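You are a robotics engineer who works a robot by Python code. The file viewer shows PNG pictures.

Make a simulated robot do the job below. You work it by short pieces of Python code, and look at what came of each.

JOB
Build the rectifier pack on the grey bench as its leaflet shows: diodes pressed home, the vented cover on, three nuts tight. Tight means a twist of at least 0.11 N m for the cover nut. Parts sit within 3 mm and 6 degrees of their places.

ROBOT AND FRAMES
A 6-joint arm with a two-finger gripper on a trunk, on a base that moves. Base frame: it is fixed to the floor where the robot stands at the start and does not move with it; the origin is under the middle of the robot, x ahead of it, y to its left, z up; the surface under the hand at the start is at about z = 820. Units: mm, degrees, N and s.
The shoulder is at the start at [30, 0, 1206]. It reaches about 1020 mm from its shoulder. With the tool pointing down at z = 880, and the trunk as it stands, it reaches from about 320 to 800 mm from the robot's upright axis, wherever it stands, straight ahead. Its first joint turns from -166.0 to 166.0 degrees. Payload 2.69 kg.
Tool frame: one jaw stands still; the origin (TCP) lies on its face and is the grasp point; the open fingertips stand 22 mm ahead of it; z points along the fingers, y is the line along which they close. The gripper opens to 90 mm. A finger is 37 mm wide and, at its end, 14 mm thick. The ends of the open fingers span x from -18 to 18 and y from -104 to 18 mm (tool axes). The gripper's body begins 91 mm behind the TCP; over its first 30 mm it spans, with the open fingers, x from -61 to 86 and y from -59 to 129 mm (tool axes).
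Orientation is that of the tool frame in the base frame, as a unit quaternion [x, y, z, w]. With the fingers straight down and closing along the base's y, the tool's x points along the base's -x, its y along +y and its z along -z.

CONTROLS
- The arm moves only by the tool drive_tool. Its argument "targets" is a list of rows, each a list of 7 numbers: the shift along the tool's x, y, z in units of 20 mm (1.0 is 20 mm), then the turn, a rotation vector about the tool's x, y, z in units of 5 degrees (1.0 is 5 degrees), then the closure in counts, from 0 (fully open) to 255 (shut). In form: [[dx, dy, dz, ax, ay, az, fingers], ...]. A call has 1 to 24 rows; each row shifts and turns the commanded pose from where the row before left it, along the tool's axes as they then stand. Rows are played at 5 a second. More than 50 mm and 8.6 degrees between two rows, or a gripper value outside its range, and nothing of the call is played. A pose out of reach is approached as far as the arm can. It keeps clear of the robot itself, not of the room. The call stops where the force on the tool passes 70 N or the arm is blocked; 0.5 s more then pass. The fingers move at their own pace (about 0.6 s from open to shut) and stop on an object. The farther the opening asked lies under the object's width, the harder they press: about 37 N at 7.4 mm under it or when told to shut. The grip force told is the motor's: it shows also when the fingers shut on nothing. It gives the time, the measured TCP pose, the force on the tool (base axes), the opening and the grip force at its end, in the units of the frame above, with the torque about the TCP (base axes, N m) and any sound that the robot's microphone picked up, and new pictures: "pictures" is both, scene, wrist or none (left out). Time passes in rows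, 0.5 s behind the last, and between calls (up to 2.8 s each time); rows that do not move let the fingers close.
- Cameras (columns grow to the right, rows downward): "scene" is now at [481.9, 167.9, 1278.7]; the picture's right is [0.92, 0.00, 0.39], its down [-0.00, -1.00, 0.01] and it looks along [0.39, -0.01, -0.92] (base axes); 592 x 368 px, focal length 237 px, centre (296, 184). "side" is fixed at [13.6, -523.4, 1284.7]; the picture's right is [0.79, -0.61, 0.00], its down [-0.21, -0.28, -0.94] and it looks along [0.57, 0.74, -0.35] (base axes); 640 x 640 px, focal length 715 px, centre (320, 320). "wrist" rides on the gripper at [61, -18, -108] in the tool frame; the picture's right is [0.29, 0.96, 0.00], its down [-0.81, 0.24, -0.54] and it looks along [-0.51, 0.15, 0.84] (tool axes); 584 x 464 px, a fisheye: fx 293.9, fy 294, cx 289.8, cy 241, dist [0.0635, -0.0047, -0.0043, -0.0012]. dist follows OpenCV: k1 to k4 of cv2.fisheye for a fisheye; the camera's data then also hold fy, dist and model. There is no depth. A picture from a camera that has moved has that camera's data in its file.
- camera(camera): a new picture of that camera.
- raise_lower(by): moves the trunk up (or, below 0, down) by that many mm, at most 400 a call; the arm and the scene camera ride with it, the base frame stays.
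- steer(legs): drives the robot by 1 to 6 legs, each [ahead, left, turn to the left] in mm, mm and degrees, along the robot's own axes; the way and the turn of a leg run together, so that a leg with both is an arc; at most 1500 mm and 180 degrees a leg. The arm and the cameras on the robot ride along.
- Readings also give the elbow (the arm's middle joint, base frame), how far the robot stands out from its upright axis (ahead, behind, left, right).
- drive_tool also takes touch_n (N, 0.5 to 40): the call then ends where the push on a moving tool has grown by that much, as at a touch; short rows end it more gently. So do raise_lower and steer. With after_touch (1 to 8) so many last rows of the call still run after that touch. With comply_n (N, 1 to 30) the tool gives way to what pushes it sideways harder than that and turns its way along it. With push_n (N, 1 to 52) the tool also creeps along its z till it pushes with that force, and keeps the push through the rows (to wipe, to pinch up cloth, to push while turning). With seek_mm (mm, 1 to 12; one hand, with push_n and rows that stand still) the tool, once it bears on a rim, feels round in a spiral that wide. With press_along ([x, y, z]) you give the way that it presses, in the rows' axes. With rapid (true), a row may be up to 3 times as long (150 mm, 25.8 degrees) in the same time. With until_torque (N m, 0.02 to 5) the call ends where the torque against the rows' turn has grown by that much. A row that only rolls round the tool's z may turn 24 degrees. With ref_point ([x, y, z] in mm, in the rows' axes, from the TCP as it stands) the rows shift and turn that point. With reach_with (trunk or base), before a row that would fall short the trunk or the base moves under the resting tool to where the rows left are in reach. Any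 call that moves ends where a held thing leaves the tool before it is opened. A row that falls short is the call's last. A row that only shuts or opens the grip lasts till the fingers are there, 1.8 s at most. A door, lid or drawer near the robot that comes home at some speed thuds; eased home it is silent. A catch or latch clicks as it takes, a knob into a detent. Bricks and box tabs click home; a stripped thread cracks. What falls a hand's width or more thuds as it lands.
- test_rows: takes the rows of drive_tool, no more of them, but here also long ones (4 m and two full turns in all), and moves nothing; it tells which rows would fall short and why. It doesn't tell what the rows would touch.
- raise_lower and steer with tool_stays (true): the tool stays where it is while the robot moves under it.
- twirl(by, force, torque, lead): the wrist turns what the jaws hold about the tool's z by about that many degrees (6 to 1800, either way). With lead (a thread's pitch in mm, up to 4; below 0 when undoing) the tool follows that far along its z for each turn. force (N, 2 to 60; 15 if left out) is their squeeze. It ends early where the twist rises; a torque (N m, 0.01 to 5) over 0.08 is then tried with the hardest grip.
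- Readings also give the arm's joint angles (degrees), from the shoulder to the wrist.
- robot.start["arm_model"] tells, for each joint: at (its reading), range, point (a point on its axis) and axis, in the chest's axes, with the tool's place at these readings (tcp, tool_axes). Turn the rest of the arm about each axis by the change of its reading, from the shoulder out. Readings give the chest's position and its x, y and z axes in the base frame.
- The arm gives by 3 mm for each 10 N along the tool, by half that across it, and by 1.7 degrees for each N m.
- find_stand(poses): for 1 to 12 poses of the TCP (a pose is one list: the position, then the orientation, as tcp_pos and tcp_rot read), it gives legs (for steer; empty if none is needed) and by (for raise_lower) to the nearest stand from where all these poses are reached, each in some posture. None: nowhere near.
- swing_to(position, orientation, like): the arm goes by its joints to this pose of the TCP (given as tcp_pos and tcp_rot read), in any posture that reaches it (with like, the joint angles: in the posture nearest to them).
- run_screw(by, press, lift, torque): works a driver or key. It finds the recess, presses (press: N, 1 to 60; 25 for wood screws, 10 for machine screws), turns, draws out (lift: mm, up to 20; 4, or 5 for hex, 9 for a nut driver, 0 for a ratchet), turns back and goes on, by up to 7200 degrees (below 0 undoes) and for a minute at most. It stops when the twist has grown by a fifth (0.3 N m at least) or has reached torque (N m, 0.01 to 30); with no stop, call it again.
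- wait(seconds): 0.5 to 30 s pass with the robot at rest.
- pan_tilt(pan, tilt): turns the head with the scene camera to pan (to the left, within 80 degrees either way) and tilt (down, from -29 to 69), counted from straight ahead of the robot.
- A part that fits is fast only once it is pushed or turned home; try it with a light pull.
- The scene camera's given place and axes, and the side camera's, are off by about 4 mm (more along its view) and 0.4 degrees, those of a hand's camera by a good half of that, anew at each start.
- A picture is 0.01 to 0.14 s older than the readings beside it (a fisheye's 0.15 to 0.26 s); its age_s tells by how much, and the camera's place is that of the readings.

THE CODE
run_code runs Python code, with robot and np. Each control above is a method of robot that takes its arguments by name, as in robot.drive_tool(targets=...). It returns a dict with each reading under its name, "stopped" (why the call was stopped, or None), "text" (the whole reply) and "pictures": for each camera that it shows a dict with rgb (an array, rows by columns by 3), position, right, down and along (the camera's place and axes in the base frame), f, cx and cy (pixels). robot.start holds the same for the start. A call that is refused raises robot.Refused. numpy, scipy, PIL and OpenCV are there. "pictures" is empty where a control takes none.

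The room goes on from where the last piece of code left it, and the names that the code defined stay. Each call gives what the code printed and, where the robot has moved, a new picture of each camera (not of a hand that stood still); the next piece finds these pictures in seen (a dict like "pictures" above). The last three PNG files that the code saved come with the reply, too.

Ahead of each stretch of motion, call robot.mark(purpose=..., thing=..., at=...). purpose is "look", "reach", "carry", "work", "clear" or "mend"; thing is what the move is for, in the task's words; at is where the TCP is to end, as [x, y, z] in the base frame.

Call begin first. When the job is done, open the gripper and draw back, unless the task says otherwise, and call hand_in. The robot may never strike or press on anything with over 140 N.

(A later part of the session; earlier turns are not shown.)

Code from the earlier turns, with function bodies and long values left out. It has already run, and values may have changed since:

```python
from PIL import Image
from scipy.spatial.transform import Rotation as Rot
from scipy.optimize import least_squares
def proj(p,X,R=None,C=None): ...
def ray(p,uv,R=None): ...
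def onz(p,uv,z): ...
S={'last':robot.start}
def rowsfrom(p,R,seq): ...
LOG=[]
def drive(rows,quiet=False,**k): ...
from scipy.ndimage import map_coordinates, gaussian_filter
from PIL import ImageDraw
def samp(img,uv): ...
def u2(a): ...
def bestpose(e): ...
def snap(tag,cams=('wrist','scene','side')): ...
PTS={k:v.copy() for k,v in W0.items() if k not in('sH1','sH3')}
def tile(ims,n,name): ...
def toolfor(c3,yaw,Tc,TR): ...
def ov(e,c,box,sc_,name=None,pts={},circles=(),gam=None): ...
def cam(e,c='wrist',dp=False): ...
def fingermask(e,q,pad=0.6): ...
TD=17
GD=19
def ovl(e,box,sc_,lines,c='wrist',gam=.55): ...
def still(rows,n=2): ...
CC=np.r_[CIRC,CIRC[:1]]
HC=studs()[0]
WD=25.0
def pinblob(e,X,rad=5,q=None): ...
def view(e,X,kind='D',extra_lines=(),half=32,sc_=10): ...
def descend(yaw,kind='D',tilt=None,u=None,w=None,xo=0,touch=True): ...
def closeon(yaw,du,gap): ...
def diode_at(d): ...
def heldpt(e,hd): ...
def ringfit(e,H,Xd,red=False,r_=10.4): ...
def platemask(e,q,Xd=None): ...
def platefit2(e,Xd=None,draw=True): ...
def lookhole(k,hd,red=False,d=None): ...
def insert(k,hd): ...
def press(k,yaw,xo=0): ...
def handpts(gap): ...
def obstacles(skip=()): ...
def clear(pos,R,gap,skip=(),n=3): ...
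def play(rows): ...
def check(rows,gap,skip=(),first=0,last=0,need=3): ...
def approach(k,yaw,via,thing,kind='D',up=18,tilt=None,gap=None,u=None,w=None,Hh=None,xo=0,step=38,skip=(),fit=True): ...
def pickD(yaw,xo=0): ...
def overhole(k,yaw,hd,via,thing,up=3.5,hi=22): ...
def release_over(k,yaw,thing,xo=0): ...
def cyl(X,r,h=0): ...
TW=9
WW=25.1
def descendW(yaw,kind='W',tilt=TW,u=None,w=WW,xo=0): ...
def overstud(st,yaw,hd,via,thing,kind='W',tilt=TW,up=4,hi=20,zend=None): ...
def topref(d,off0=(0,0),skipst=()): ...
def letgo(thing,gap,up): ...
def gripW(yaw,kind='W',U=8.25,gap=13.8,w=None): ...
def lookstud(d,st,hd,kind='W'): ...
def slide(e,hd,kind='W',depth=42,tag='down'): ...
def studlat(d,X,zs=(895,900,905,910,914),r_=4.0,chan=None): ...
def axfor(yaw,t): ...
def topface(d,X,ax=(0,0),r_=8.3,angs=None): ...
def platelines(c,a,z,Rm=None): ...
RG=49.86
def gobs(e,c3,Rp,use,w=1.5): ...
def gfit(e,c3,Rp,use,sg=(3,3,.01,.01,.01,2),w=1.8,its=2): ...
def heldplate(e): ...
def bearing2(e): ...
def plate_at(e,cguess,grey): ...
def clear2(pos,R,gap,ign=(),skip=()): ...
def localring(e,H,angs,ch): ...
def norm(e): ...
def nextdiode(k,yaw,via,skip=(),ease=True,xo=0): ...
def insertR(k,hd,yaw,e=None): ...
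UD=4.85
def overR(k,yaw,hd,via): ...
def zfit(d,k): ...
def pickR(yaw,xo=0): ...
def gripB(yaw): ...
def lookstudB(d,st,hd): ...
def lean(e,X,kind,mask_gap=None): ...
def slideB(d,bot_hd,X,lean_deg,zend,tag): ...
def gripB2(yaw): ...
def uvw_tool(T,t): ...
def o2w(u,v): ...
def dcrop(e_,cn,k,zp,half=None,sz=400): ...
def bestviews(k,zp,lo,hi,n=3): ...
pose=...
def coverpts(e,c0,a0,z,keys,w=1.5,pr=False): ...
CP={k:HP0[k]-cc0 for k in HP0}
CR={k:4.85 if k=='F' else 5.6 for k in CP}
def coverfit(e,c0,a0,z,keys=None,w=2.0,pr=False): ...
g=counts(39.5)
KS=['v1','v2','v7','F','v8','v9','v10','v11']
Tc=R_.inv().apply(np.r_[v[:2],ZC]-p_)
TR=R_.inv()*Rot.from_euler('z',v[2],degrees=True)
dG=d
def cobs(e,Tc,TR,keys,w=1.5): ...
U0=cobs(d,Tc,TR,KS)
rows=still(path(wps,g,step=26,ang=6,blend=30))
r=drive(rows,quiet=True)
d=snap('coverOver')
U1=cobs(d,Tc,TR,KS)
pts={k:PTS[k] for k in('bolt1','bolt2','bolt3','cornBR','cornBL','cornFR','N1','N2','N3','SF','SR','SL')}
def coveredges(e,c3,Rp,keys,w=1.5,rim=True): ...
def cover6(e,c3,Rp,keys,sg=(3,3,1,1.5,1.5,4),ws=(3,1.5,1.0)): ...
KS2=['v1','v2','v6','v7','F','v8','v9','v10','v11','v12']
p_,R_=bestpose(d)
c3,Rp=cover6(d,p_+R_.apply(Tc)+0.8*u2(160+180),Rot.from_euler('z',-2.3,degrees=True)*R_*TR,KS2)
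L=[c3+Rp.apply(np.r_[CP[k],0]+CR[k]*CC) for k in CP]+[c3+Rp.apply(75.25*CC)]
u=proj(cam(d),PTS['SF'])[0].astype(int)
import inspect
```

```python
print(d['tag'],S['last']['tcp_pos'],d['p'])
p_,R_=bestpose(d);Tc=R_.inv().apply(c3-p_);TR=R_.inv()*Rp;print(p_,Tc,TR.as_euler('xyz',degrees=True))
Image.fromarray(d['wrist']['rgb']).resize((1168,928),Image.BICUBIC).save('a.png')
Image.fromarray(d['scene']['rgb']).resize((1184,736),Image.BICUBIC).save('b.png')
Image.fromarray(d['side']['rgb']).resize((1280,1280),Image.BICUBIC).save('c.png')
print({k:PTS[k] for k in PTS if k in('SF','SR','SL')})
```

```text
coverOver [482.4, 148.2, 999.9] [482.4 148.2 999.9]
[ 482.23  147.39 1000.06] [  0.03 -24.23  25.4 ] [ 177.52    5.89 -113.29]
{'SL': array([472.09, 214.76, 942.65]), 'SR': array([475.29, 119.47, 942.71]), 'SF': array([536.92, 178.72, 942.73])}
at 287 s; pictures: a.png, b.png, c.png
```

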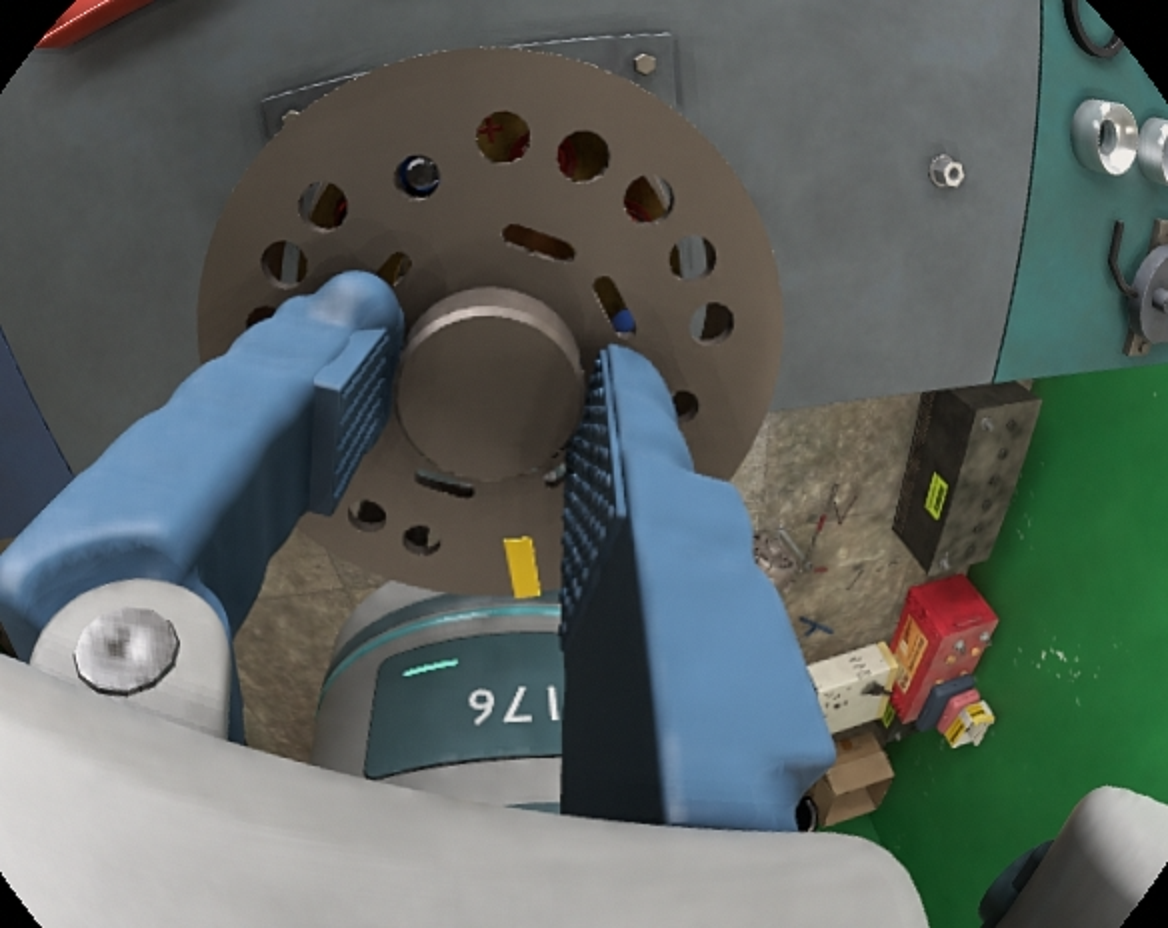

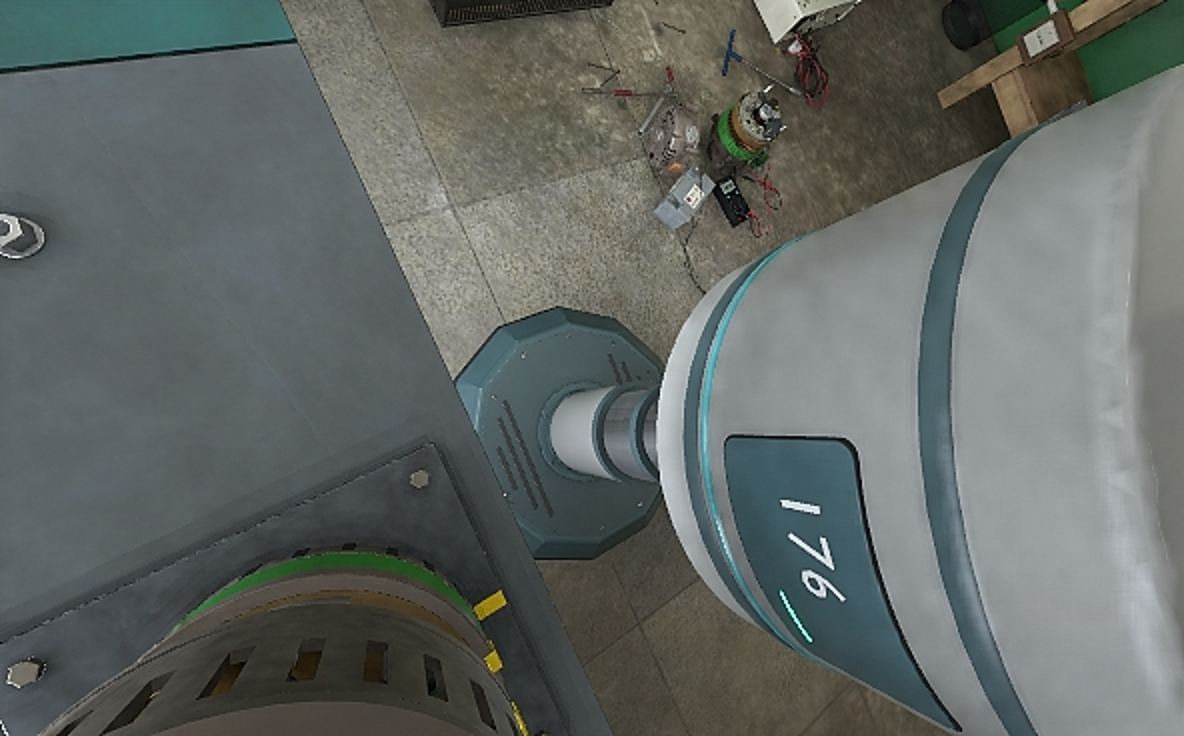

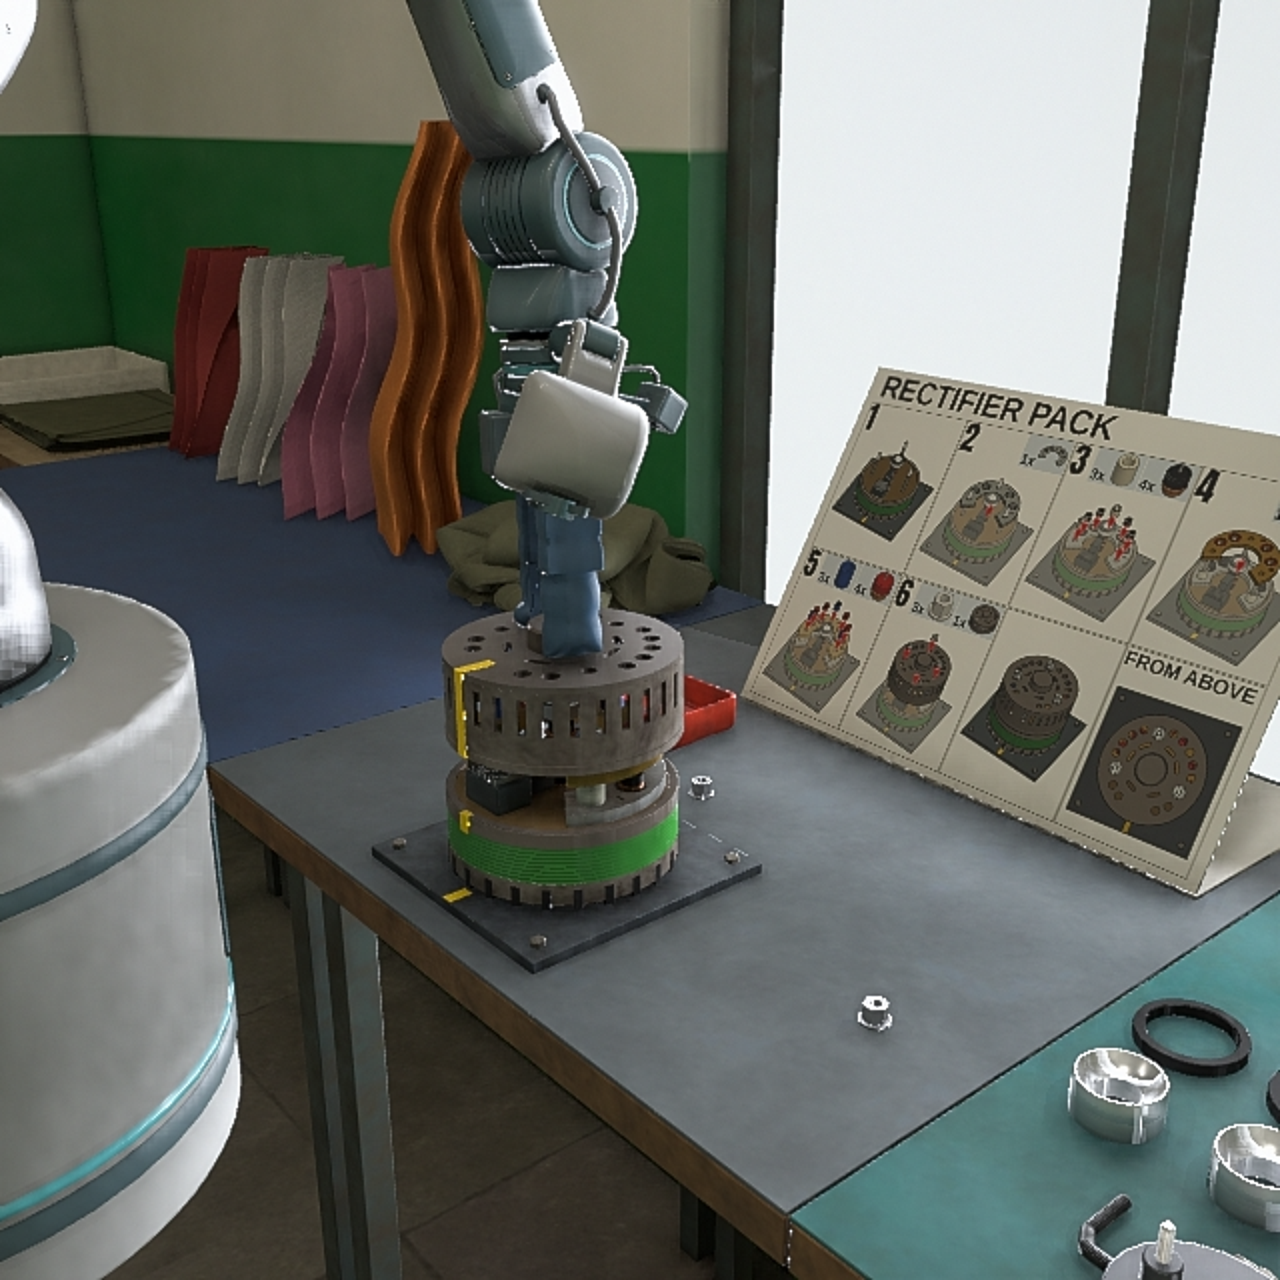

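```python
A=np.array([CP[k] for k in 'FRL']);B=np.array([PTS['S'+k][:2]+[.4,.5] for k in 'FRL'])
def f(v):
    c,s=np.cos(np.radians(v[2])),np.sin(np.radians(v[2]));return (A@np.array([[c,s],[-s,c]])+v[:2]-B).ravel()
o=least_squares(f,[488,168,94]);print(o.x,o.fun.round(2));CT=o.x.copy()
pt,Rr=toolfor((CT[0],CT[1],949.8),CT[2],Tc,TR);p,R=pose();print(pt,pt-p,np.degrees((Rr*R.inv()).as_rotvec()))
robot.mark(purpose='carry',thing='vented cover',at=[float(x) for x in pt])
mid=pt.copy();mid[2]=p[2]-4
rows=still(rowsfrom(p,R,[(mid,Rr,g)]+[(pt+[0,0,z],Rr,g) for z in (13.5,9,4.5,1.5,0)]))
r=drive(rows,touch_n=4)
d=snap('coverLow');p_,R_=bestpose(d);print(p_-pt)
c3,Rp=cover6(d,p_+R_.apply(Tc),R_*TR,KS2)
for k in 'FRL':print(k,PTS['S'+k]-(c3+Rp.apply(np.r_[CP[k],0])))
c=proj(cam(d),PTS['SF'])[0].astype(int);box=(c[0]-24,c[1]-24,c[0]+24,c[1]+24);hF=c3+Rp.apply(np.r_[CP['F'],0])
tile([ovl(d,box,14,[]),ovl(d,box,14,[PTS['SF']+3*CC,hF+4.85*CC,PTS['SF']+4*CC-[0,0,1]])],2,'a.png')
```

```text
[488.59 168.07  94.26] [ 0.23  0.06 -0.13 -0.03 -0.1  -0.03]
[481.65 147.98 977.73] [ -0.58   0.59 -22.33] [ 0.53 -0.29  1.99]
{'stopped': None, 't': 288.9, 'tcp_pos': [481.0, 148.8, 977.8], 'tcp_rot': [0.985, -0.162, -0.01, 0.055], 'contact_force': [0.4, -0.2, -3.2], 'wrist_torque': [-0.02, 0.03, -0.01], 'finger_gap': 43.9, 'grasp_force': 23.5, 'joint angles': [5.6, 25.2, 0.0, 135.6, -17.3, 21.5, -150.8]}
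['mean force: [0.23, 0.01, -2.61]', "joints allow a turn about the tool's z of: [320.0, -20.0]"]
[ 0.09 -0.55  0.06]
cover [488.56 167.49 949.84] yaw 94.51 lean [ 0.11 -0.04] n 527 res 0.14
F [-0.55 -0.2  -7.03]
R [-0.46  0.17 -7.12]
L [-0.07  0.19 -7.25]
at 289 s; pictures: scene, wrist, side, a.png
```

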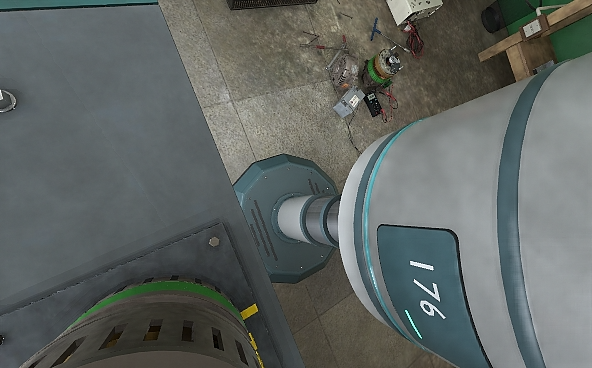

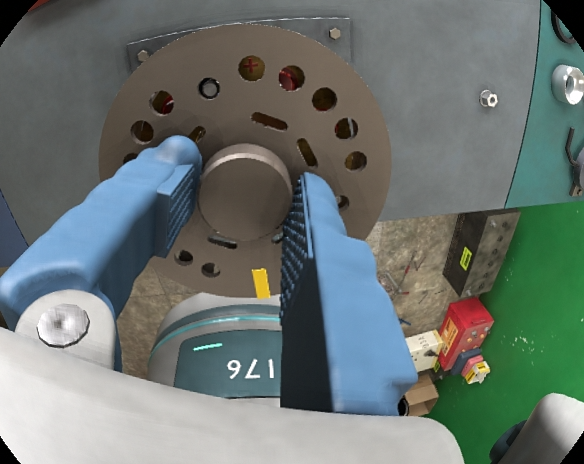

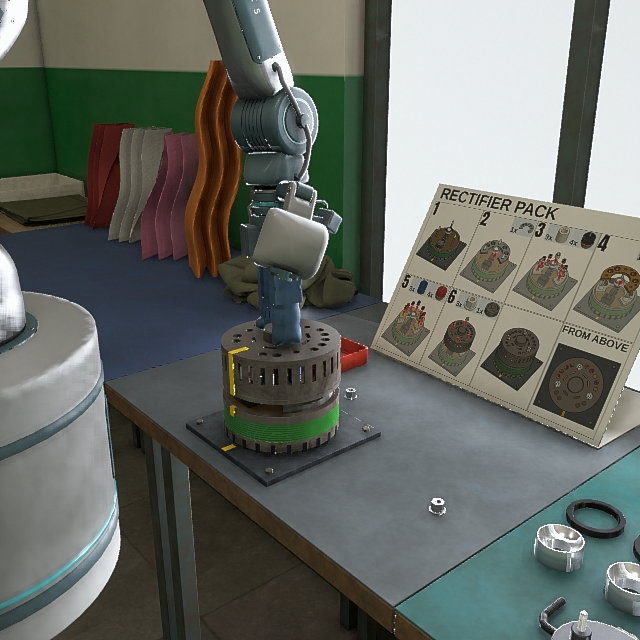

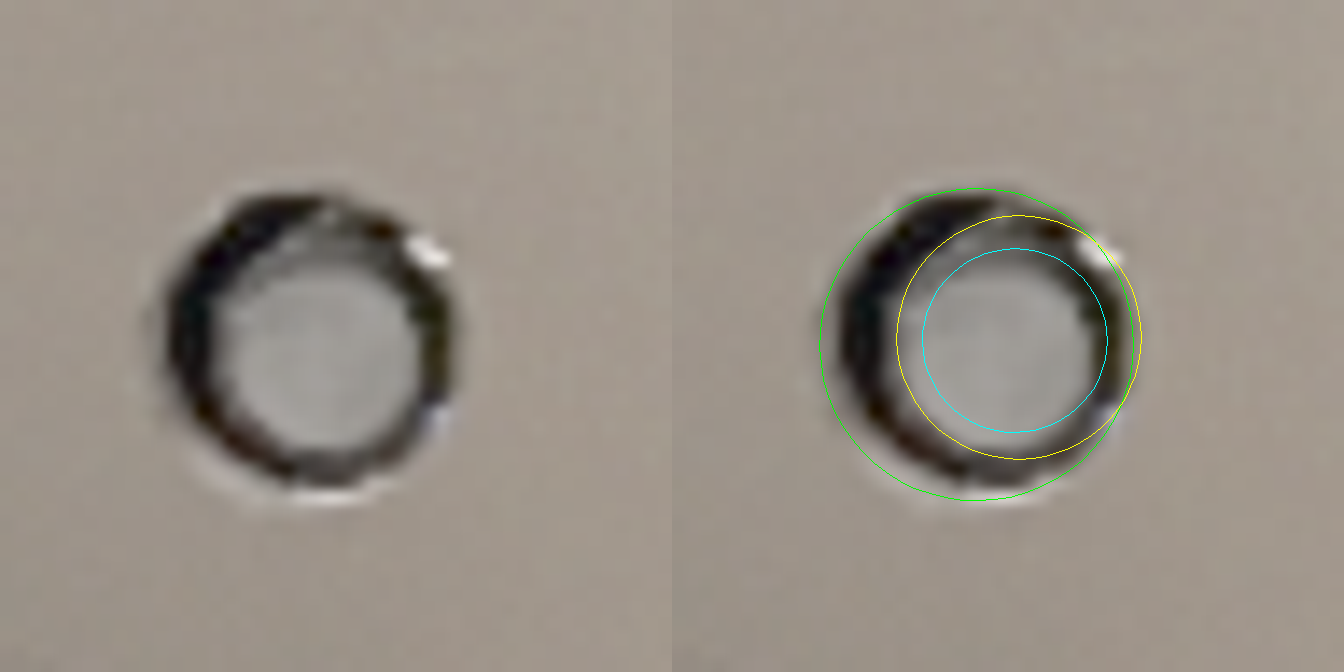

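```python
q=cam(d)
u=np.array(box[:2])+np.array([320,358])/14
X=onz(q,u,942.7);print('tip',X,X-PTS['SF'],X-hF)
print({k:PTS[k] for k in PTS if k.startswith('bolt') or k[0]=='N'})
ims=[]
for k in [k for k in PTS if k.startswith('bolt') or k=='N1']:
    c=proj(q,PTS[k])[0].astype(int);b=(c[0]-14,c[1]-14,c[0]+14,c[1]+14)
    ims.append(ovl(d,b,12,[PTS[k]+5*CC,np.array([PTS[k],PTS[k]+[0,0,.2]])]))
tile(ims,4,'a.png')
qs=cam(d,'side');c=proj(qs,c3-[0,0,40])[0].astype(int);b=(c[0]-75,c[1]-70,c[0]+75,c[1]+75)
ovl(d,b,7,[c3+75*CC,c3+75*CC-[0,0,55],np.r_[HC,879]+74.5*CC],c='side').save('b.png')
```

```text
tip [536.45 179.53 942.7 ] [-0.47  0.8  -0.03] [-1.02  0.6  -7.05]
{'N1': array([522.99, -77.88, 827.64]), 'N2': array([626.81, 191.75, 827.66]), 'N3': array([649.95, 431.31, 827.65]), 'bolt1': array([413.53,  87.1 , 827.9 ]), 'bolt2': array([407.43, 242.91, 827.91]), 'bolt3': array([569.44,  92.71, 827.92])}
at 289 s; pictures: a.png, b.png
```

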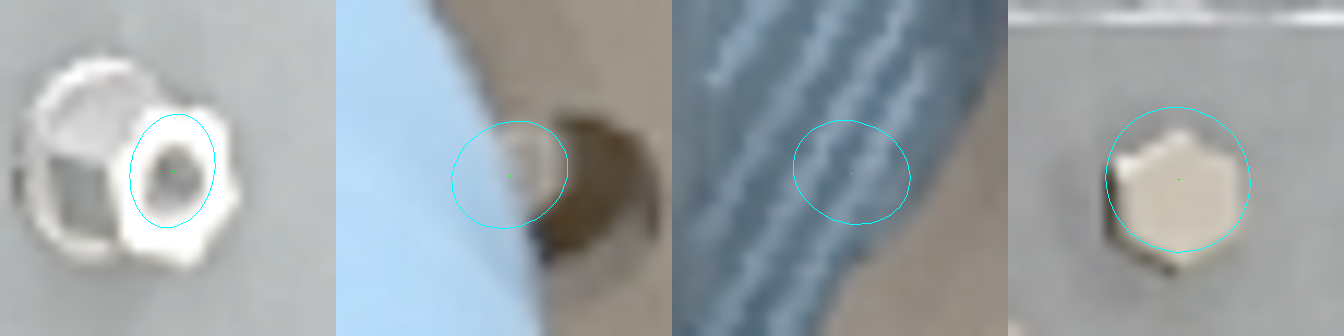

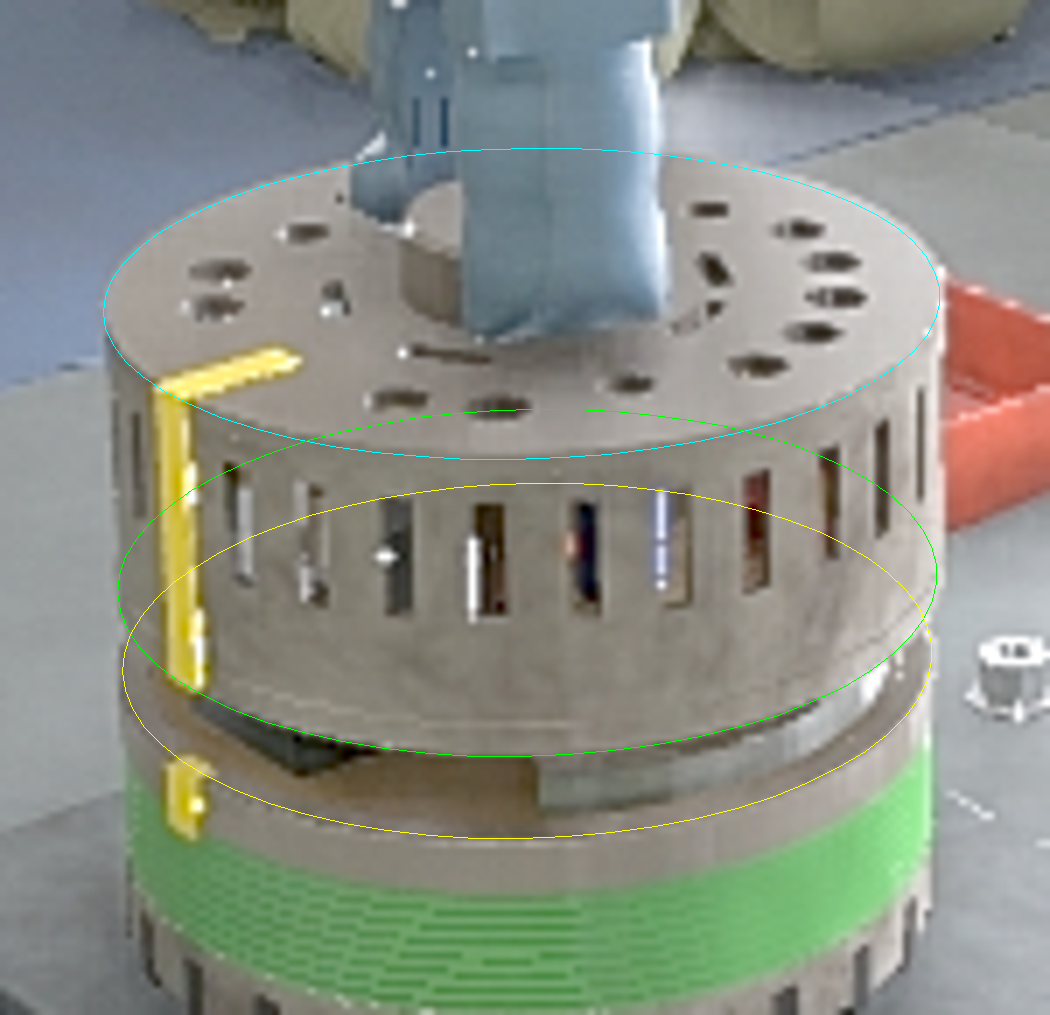

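```python
p,R=pose();sh=np.array([-.85,.75,0])
robot.mark(purpose='carry',thing='vented cover',at=[float(x) for x in p+sh-[0,0,16]])
rows=still(rowsfrom(p,R,[(p+sh-[0,0,z],R,g) for z in (1,2.5,4,5.5,7,9,11,13,14.5,16,17,18)]))
r=drive(rows,touch_n=4)
d=snap('coverDown');p_,R_=bestpose(d);print(p_-p)
c3,Rp=cover6(d,p_+R_.apply(Tc),R_*TR,KS2)
for k in 'FRL':print(k,PTS['S'+k]-(c3+Rp.apply(np.r_[CP[k],0])))
c=proj(cam(d),PTS['SF'])[0].astype(int);box=(c[0]-24,c[1]-24,c[0]+24,c[1]+24);hF=c3+Rp.apply(np.r_[CP['F'],0])
tile([ovl(d,box,14,[]),ovl(d,box,14,[PTS['SF']+3*CC,hF+4.85*CC])],2,'a.png')
ovl(d,b,7,[c3+75*CC,np.r_[HC,879]+74.5*CC],c='side').save('b.png')
```

```text
{'stopped': "stopped in row 13: the force on the tool changed by as much as was asked; the commanded pose now lies on the row's line, as far along as the tool got", 't': 291.9, 'tcp_pos': [481.7, 148.0, 961.3], 'tcp_rot': [0.985, -0.162, -0.01, 0.055], 'contact_force': [-0.2, -0.1, -2.9], 'wrist_torque': [-0.03, -0.02, -0.01], 'finger_gap': 43.9, 'grasp_force': 22.7, 'joint angles': [5.5, 27.6, 0.0, 135.6, -19.3, 19.1, -148.6]}
["joints allow a turn about the tool's z of: [320.0, -20.0]", "stopped in row 13: the force on the tool changed by as much as was asked; the commanded pose now lies on the row's line, as far along as the tool got"]
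[ -0.06   0.5  -15.75]
cover [488.46 168.   934.12] yaw 94.46 lean [ 0.09 -0.09] n 529 res 0.13
F [-0.46 -0.67  8.67]
R [-0.32 -0.35  8.65]
L [-0.01 -0.33  8.43]
at 292 s; pictures: scene, wrist, side, a.png, b.png
```

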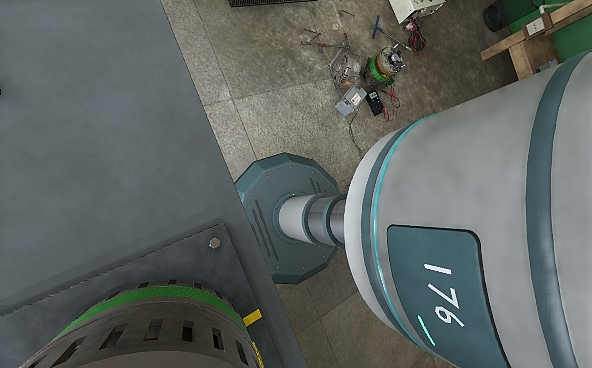

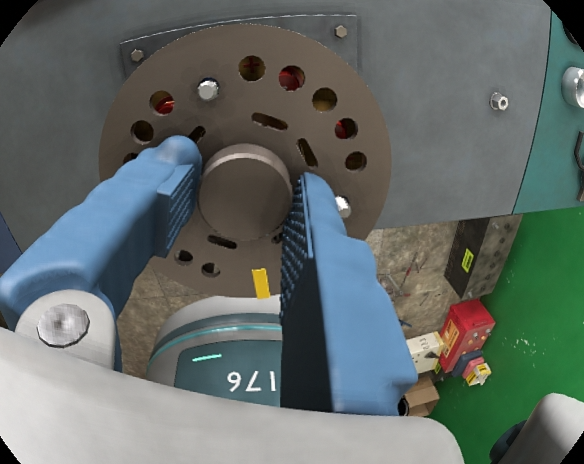

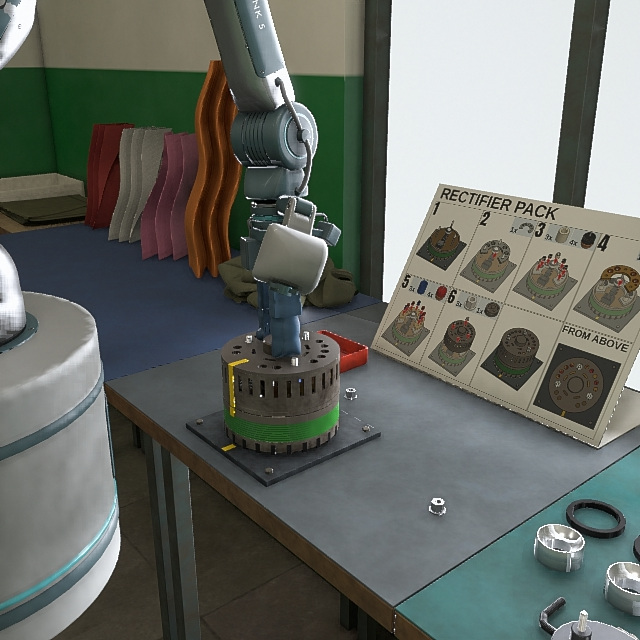

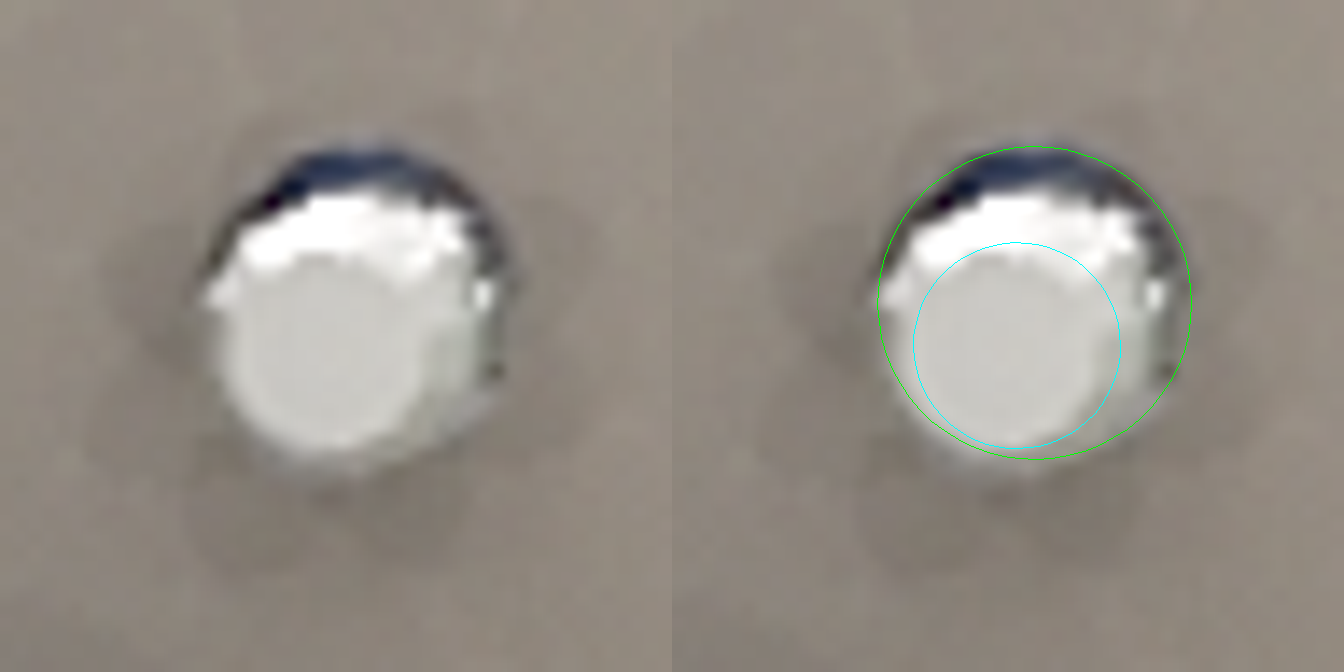

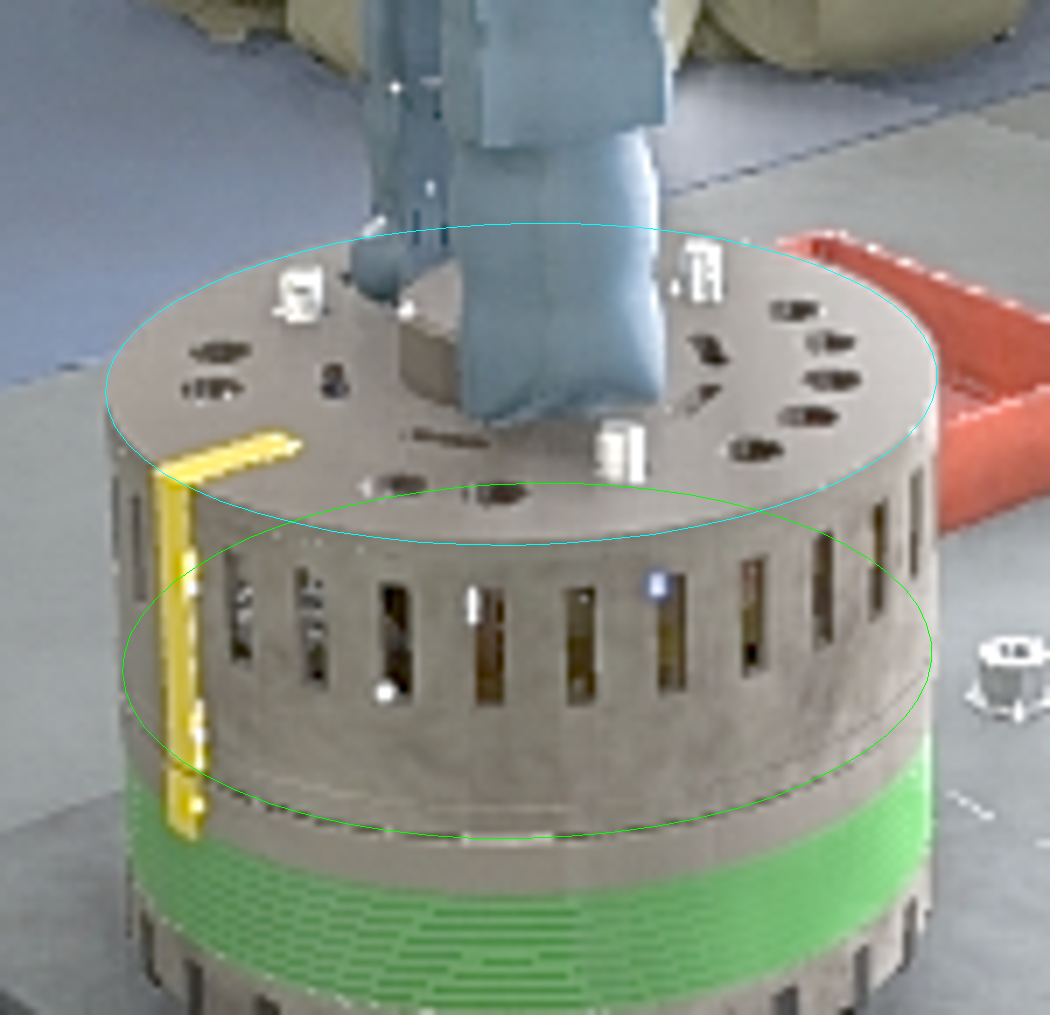

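```python
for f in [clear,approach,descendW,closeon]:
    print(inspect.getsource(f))
print([e['tag'] for e in LOG])
print({k:v for k,v in S.items() if k not in('last','im')})
```

```text
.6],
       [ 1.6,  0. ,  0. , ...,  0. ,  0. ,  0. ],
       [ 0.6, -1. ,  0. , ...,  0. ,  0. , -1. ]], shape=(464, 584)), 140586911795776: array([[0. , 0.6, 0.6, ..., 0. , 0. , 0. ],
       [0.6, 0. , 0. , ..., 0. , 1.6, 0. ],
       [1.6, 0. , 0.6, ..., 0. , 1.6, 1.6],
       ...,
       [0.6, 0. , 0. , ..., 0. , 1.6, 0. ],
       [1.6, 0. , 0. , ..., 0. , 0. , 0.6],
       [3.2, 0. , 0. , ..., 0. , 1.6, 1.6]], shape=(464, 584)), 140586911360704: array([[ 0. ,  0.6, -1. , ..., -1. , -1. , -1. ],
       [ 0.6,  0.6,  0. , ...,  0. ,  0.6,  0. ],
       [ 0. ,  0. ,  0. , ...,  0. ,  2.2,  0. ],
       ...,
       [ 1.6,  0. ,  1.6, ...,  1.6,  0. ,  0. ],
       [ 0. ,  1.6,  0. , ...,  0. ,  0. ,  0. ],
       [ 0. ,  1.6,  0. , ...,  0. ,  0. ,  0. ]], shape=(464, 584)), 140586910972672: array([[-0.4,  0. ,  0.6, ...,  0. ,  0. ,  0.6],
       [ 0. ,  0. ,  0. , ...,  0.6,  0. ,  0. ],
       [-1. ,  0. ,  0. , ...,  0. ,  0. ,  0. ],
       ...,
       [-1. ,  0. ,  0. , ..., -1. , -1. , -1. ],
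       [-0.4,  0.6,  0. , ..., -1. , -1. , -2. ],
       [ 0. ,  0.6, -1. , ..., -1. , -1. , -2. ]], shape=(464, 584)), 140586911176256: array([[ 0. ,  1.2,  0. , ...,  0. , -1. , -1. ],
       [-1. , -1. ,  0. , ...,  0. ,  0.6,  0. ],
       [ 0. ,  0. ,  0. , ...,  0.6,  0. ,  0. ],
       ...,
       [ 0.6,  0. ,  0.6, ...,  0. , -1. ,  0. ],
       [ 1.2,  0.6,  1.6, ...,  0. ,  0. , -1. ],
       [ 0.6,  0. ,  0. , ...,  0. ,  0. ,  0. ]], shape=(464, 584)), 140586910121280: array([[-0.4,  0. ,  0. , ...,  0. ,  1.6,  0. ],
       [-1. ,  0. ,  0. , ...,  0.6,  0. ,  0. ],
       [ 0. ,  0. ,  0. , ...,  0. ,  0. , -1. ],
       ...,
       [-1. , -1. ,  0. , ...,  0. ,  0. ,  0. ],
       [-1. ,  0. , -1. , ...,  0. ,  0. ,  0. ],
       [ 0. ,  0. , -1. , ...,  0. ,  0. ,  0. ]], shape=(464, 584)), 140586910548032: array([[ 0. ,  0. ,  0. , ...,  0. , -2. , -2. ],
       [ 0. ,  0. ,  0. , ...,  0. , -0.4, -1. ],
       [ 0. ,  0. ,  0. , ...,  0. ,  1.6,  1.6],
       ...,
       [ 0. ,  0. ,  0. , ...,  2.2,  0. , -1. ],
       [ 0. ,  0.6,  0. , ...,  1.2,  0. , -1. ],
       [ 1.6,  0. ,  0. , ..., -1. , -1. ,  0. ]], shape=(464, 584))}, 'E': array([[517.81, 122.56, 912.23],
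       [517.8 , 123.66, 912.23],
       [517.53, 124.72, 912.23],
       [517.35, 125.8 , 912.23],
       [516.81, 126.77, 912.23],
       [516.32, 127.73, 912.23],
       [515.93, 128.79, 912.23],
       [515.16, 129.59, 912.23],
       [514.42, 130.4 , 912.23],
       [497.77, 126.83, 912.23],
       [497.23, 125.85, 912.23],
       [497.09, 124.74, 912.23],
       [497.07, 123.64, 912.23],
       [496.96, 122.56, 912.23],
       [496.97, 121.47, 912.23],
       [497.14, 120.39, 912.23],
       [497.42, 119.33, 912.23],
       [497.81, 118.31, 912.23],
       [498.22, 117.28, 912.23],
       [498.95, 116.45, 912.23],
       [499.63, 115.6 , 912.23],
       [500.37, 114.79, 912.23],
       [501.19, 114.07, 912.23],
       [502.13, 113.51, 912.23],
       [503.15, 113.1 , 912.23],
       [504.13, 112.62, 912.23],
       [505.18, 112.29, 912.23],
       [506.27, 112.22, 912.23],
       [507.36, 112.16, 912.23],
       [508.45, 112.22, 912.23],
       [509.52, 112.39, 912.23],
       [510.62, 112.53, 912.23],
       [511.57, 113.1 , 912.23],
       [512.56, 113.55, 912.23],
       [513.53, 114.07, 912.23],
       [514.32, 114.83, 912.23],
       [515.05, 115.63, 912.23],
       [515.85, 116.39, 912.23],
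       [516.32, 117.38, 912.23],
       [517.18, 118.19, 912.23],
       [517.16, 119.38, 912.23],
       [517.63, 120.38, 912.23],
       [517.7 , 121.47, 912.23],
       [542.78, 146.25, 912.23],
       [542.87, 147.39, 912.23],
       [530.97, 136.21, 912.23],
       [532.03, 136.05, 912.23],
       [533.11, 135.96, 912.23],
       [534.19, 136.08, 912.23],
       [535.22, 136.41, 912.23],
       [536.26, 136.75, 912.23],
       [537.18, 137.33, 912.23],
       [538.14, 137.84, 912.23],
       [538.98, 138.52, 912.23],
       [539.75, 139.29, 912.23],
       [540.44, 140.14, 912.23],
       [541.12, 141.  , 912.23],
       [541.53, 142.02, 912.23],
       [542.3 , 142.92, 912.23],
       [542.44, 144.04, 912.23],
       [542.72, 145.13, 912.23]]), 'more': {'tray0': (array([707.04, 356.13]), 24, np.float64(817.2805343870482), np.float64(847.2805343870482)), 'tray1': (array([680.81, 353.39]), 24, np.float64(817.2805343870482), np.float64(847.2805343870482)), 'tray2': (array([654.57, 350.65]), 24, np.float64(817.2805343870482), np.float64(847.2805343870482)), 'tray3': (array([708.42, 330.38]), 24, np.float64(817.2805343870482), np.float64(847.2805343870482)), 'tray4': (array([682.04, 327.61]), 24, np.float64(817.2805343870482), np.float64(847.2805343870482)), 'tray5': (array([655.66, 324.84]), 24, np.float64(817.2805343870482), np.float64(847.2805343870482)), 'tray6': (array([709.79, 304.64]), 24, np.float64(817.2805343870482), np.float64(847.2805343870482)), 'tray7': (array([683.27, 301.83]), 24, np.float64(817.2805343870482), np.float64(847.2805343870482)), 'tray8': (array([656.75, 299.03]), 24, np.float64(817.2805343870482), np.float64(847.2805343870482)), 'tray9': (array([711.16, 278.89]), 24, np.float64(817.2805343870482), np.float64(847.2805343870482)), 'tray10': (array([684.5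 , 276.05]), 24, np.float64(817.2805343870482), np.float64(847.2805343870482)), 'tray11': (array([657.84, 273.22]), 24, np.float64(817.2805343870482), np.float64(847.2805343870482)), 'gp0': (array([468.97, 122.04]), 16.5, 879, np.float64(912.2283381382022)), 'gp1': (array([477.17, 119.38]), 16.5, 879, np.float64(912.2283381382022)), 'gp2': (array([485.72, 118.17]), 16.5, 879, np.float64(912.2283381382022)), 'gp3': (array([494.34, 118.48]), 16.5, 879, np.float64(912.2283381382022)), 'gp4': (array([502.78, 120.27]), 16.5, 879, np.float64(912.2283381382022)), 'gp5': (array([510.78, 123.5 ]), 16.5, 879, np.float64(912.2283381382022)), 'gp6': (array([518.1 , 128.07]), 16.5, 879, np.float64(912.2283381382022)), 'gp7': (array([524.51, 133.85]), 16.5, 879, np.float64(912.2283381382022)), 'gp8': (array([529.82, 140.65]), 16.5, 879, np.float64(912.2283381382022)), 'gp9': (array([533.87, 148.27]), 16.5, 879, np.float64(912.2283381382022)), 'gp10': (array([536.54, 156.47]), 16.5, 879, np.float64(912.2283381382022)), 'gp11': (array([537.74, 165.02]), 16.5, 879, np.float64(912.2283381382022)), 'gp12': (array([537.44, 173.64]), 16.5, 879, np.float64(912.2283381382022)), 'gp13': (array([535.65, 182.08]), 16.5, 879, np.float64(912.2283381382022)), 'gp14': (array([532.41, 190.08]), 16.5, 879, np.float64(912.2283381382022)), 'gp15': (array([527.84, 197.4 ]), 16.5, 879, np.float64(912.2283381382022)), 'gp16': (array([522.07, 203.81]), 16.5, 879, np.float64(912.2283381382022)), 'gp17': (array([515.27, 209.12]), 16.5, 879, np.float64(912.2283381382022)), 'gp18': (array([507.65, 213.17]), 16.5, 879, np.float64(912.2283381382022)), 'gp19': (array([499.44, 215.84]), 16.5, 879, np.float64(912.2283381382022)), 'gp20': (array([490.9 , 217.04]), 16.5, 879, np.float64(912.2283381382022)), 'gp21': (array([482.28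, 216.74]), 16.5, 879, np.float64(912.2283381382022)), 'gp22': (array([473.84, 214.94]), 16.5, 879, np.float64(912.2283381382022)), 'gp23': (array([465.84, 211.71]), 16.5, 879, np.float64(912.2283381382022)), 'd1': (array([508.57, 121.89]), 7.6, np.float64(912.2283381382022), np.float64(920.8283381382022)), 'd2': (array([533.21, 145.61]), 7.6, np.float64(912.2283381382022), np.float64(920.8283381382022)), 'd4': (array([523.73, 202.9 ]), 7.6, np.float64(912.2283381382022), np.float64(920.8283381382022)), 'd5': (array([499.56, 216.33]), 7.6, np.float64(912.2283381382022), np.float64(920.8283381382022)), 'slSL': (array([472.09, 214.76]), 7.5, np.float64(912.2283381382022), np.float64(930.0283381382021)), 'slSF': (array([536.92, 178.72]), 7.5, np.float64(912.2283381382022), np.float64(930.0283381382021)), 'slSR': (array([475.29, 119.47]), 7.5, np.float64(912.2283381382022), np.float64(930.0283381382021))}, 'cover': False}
at 292 s; pictures: none, as the robot has not moved
```

```python
print(TD,GD,UD,WD,TW,WW)
L=[]
for i,e in enumerate(LOG):
    for c in('wrist','scene'):
        if c not in e:continue
        try:q=cam(e,c)
        except Exception as ex:continue
        for k in('N1','N2','N3'):
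            X=PTS[k];D_=X-np.array(q['position']);u=proj(q,X)[0];h,w=q['rgb'].shape[:2]
            if D_@np.array(q['along'])>0 and 15<u[0]<w-15 and 15<u[1]<h-15:L.append((k,round(np.linalg.norm(D_)),i,c,e['tag'],round(np.degrees(np.arcsin(-D_[2]/np.linalg.norm(D_))))))
ims=[]
for k in('N1','N2','N3'):
    LL=sorted([l for l in L if l[0]==k],key=lambda l:l[1]);print(LL[:14])
    used=[]
    for l in LL:
        if any(abs(l[2]-u)<3 for u in used):continue
        used.append(l[2]);e=LOG[l[2]];q=cam(e,l[3]);c=proj(q,PTS[k]-[0,0,5])[0].astype(int);I=ov(e,l[3],(c[0]-24,c[1]-24,c[0]+24,c[1]+24),5);ImageDraw.Draw(I).text((2,2),str(l),fill='yellow');ims.append(I)
        if len(used)==6:break
    while len(ims)%6:ims.append(Image.new('RGB',ims[0].size))
tile(ims,6,'a.png')
```

```text
17 19 4.85 25.0 9 25.1
[('N1', 122, 61, 'wrist', 'at', 76), ('N1', 123, 62, 'wrist', 'grip', 77), ('N1', 133, 81, 'wrist', 'preR2', 76), ('N1', 142, 92, 'wrist', 'grip', 52), ('N1', 144, 91, 'wrist', 'at', 52), ('N1', 148, 60, 'wrist', 'preW1', 78), ('N1', 157, 111, 'wrist', 'at', 49), ('N1', 158, 90, 'wrist', 'preR1', 55), ('N1', 158, 112, 'wrist', 'grip', 49), ('N1', 177, 110, 'wrist', 'preB2', 54), ('N1', 188, 99, 'scene', 'grip', 42), ('N1', 189, 98, 'scene', 'at', 42), ('N1', 199, 97, 'scene', 'preR3', 46), ('N1', 218, 126, 'wrist', 'gripCover', 54)]
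[('N2', 134, 75, 'wrist', 'grip', 57), ('N2', 135, 74, 'wrist', 'at', 56), ('N2', 151, 26, 'wrist', 'at', 48), ('N2', 152, 27, 'wrist', 'grip', 48), ('N2', 152, 73, 'wrist', 'preR4', 59), ('N2', 163, 25, 'wrist', 'preK2', 52), ('N2', 174, 49, 'wrist', 'at', 43), ('N2', 174, 50, 'wrist', 'grip', 43), ('N2', 180, 18, 'wrist', 'atK3', 39), ('N2', 180, 55, 'wrist', 'at', 41), ('N2', 180, 56, 'wrist', 'grip', 41), ('N2', 183, 19, 'wrist', 'gripK3', 38), ('N2', 188, 16, 'wrist', 'preK3', 45), ('N2', 188, 17, 'wrist', 'preK3still', 45)]
[('N3', 139, 74, 'scene', 'at', 63), ('N3', 140, 75, 'scene', 'grip', 63), ('N3', 156, 73, 'scene', 'preR4', 65), ('N3', 217, 67, 'wrist', 'touchGold', 34), ('N3', 217, 68, 'wrist', 'gripGold', 34), ('N3', 222, 69, 'wrist', 'liftGold', 36), ('N3', 226, 66, 'wrist', 'preGold', 37), ('N3', 255, 74, 'wrist', 'at', 26), ('N3', 257, 75, 'wrist', 'grip', 26), ('N3', 266, 73, 'wrist', 'preR4', 29), ('N3', 304, 24, 'scene', 'press1', 36), ('N3', 311, 23, 'scene', 'overPress', 37), ('N3', 315, 80, 'scene', 'pressedRd1', 39), ('N3', 320, 79, 'scene', 'press5', 40)]
at 292 s; pictures: a.png
```

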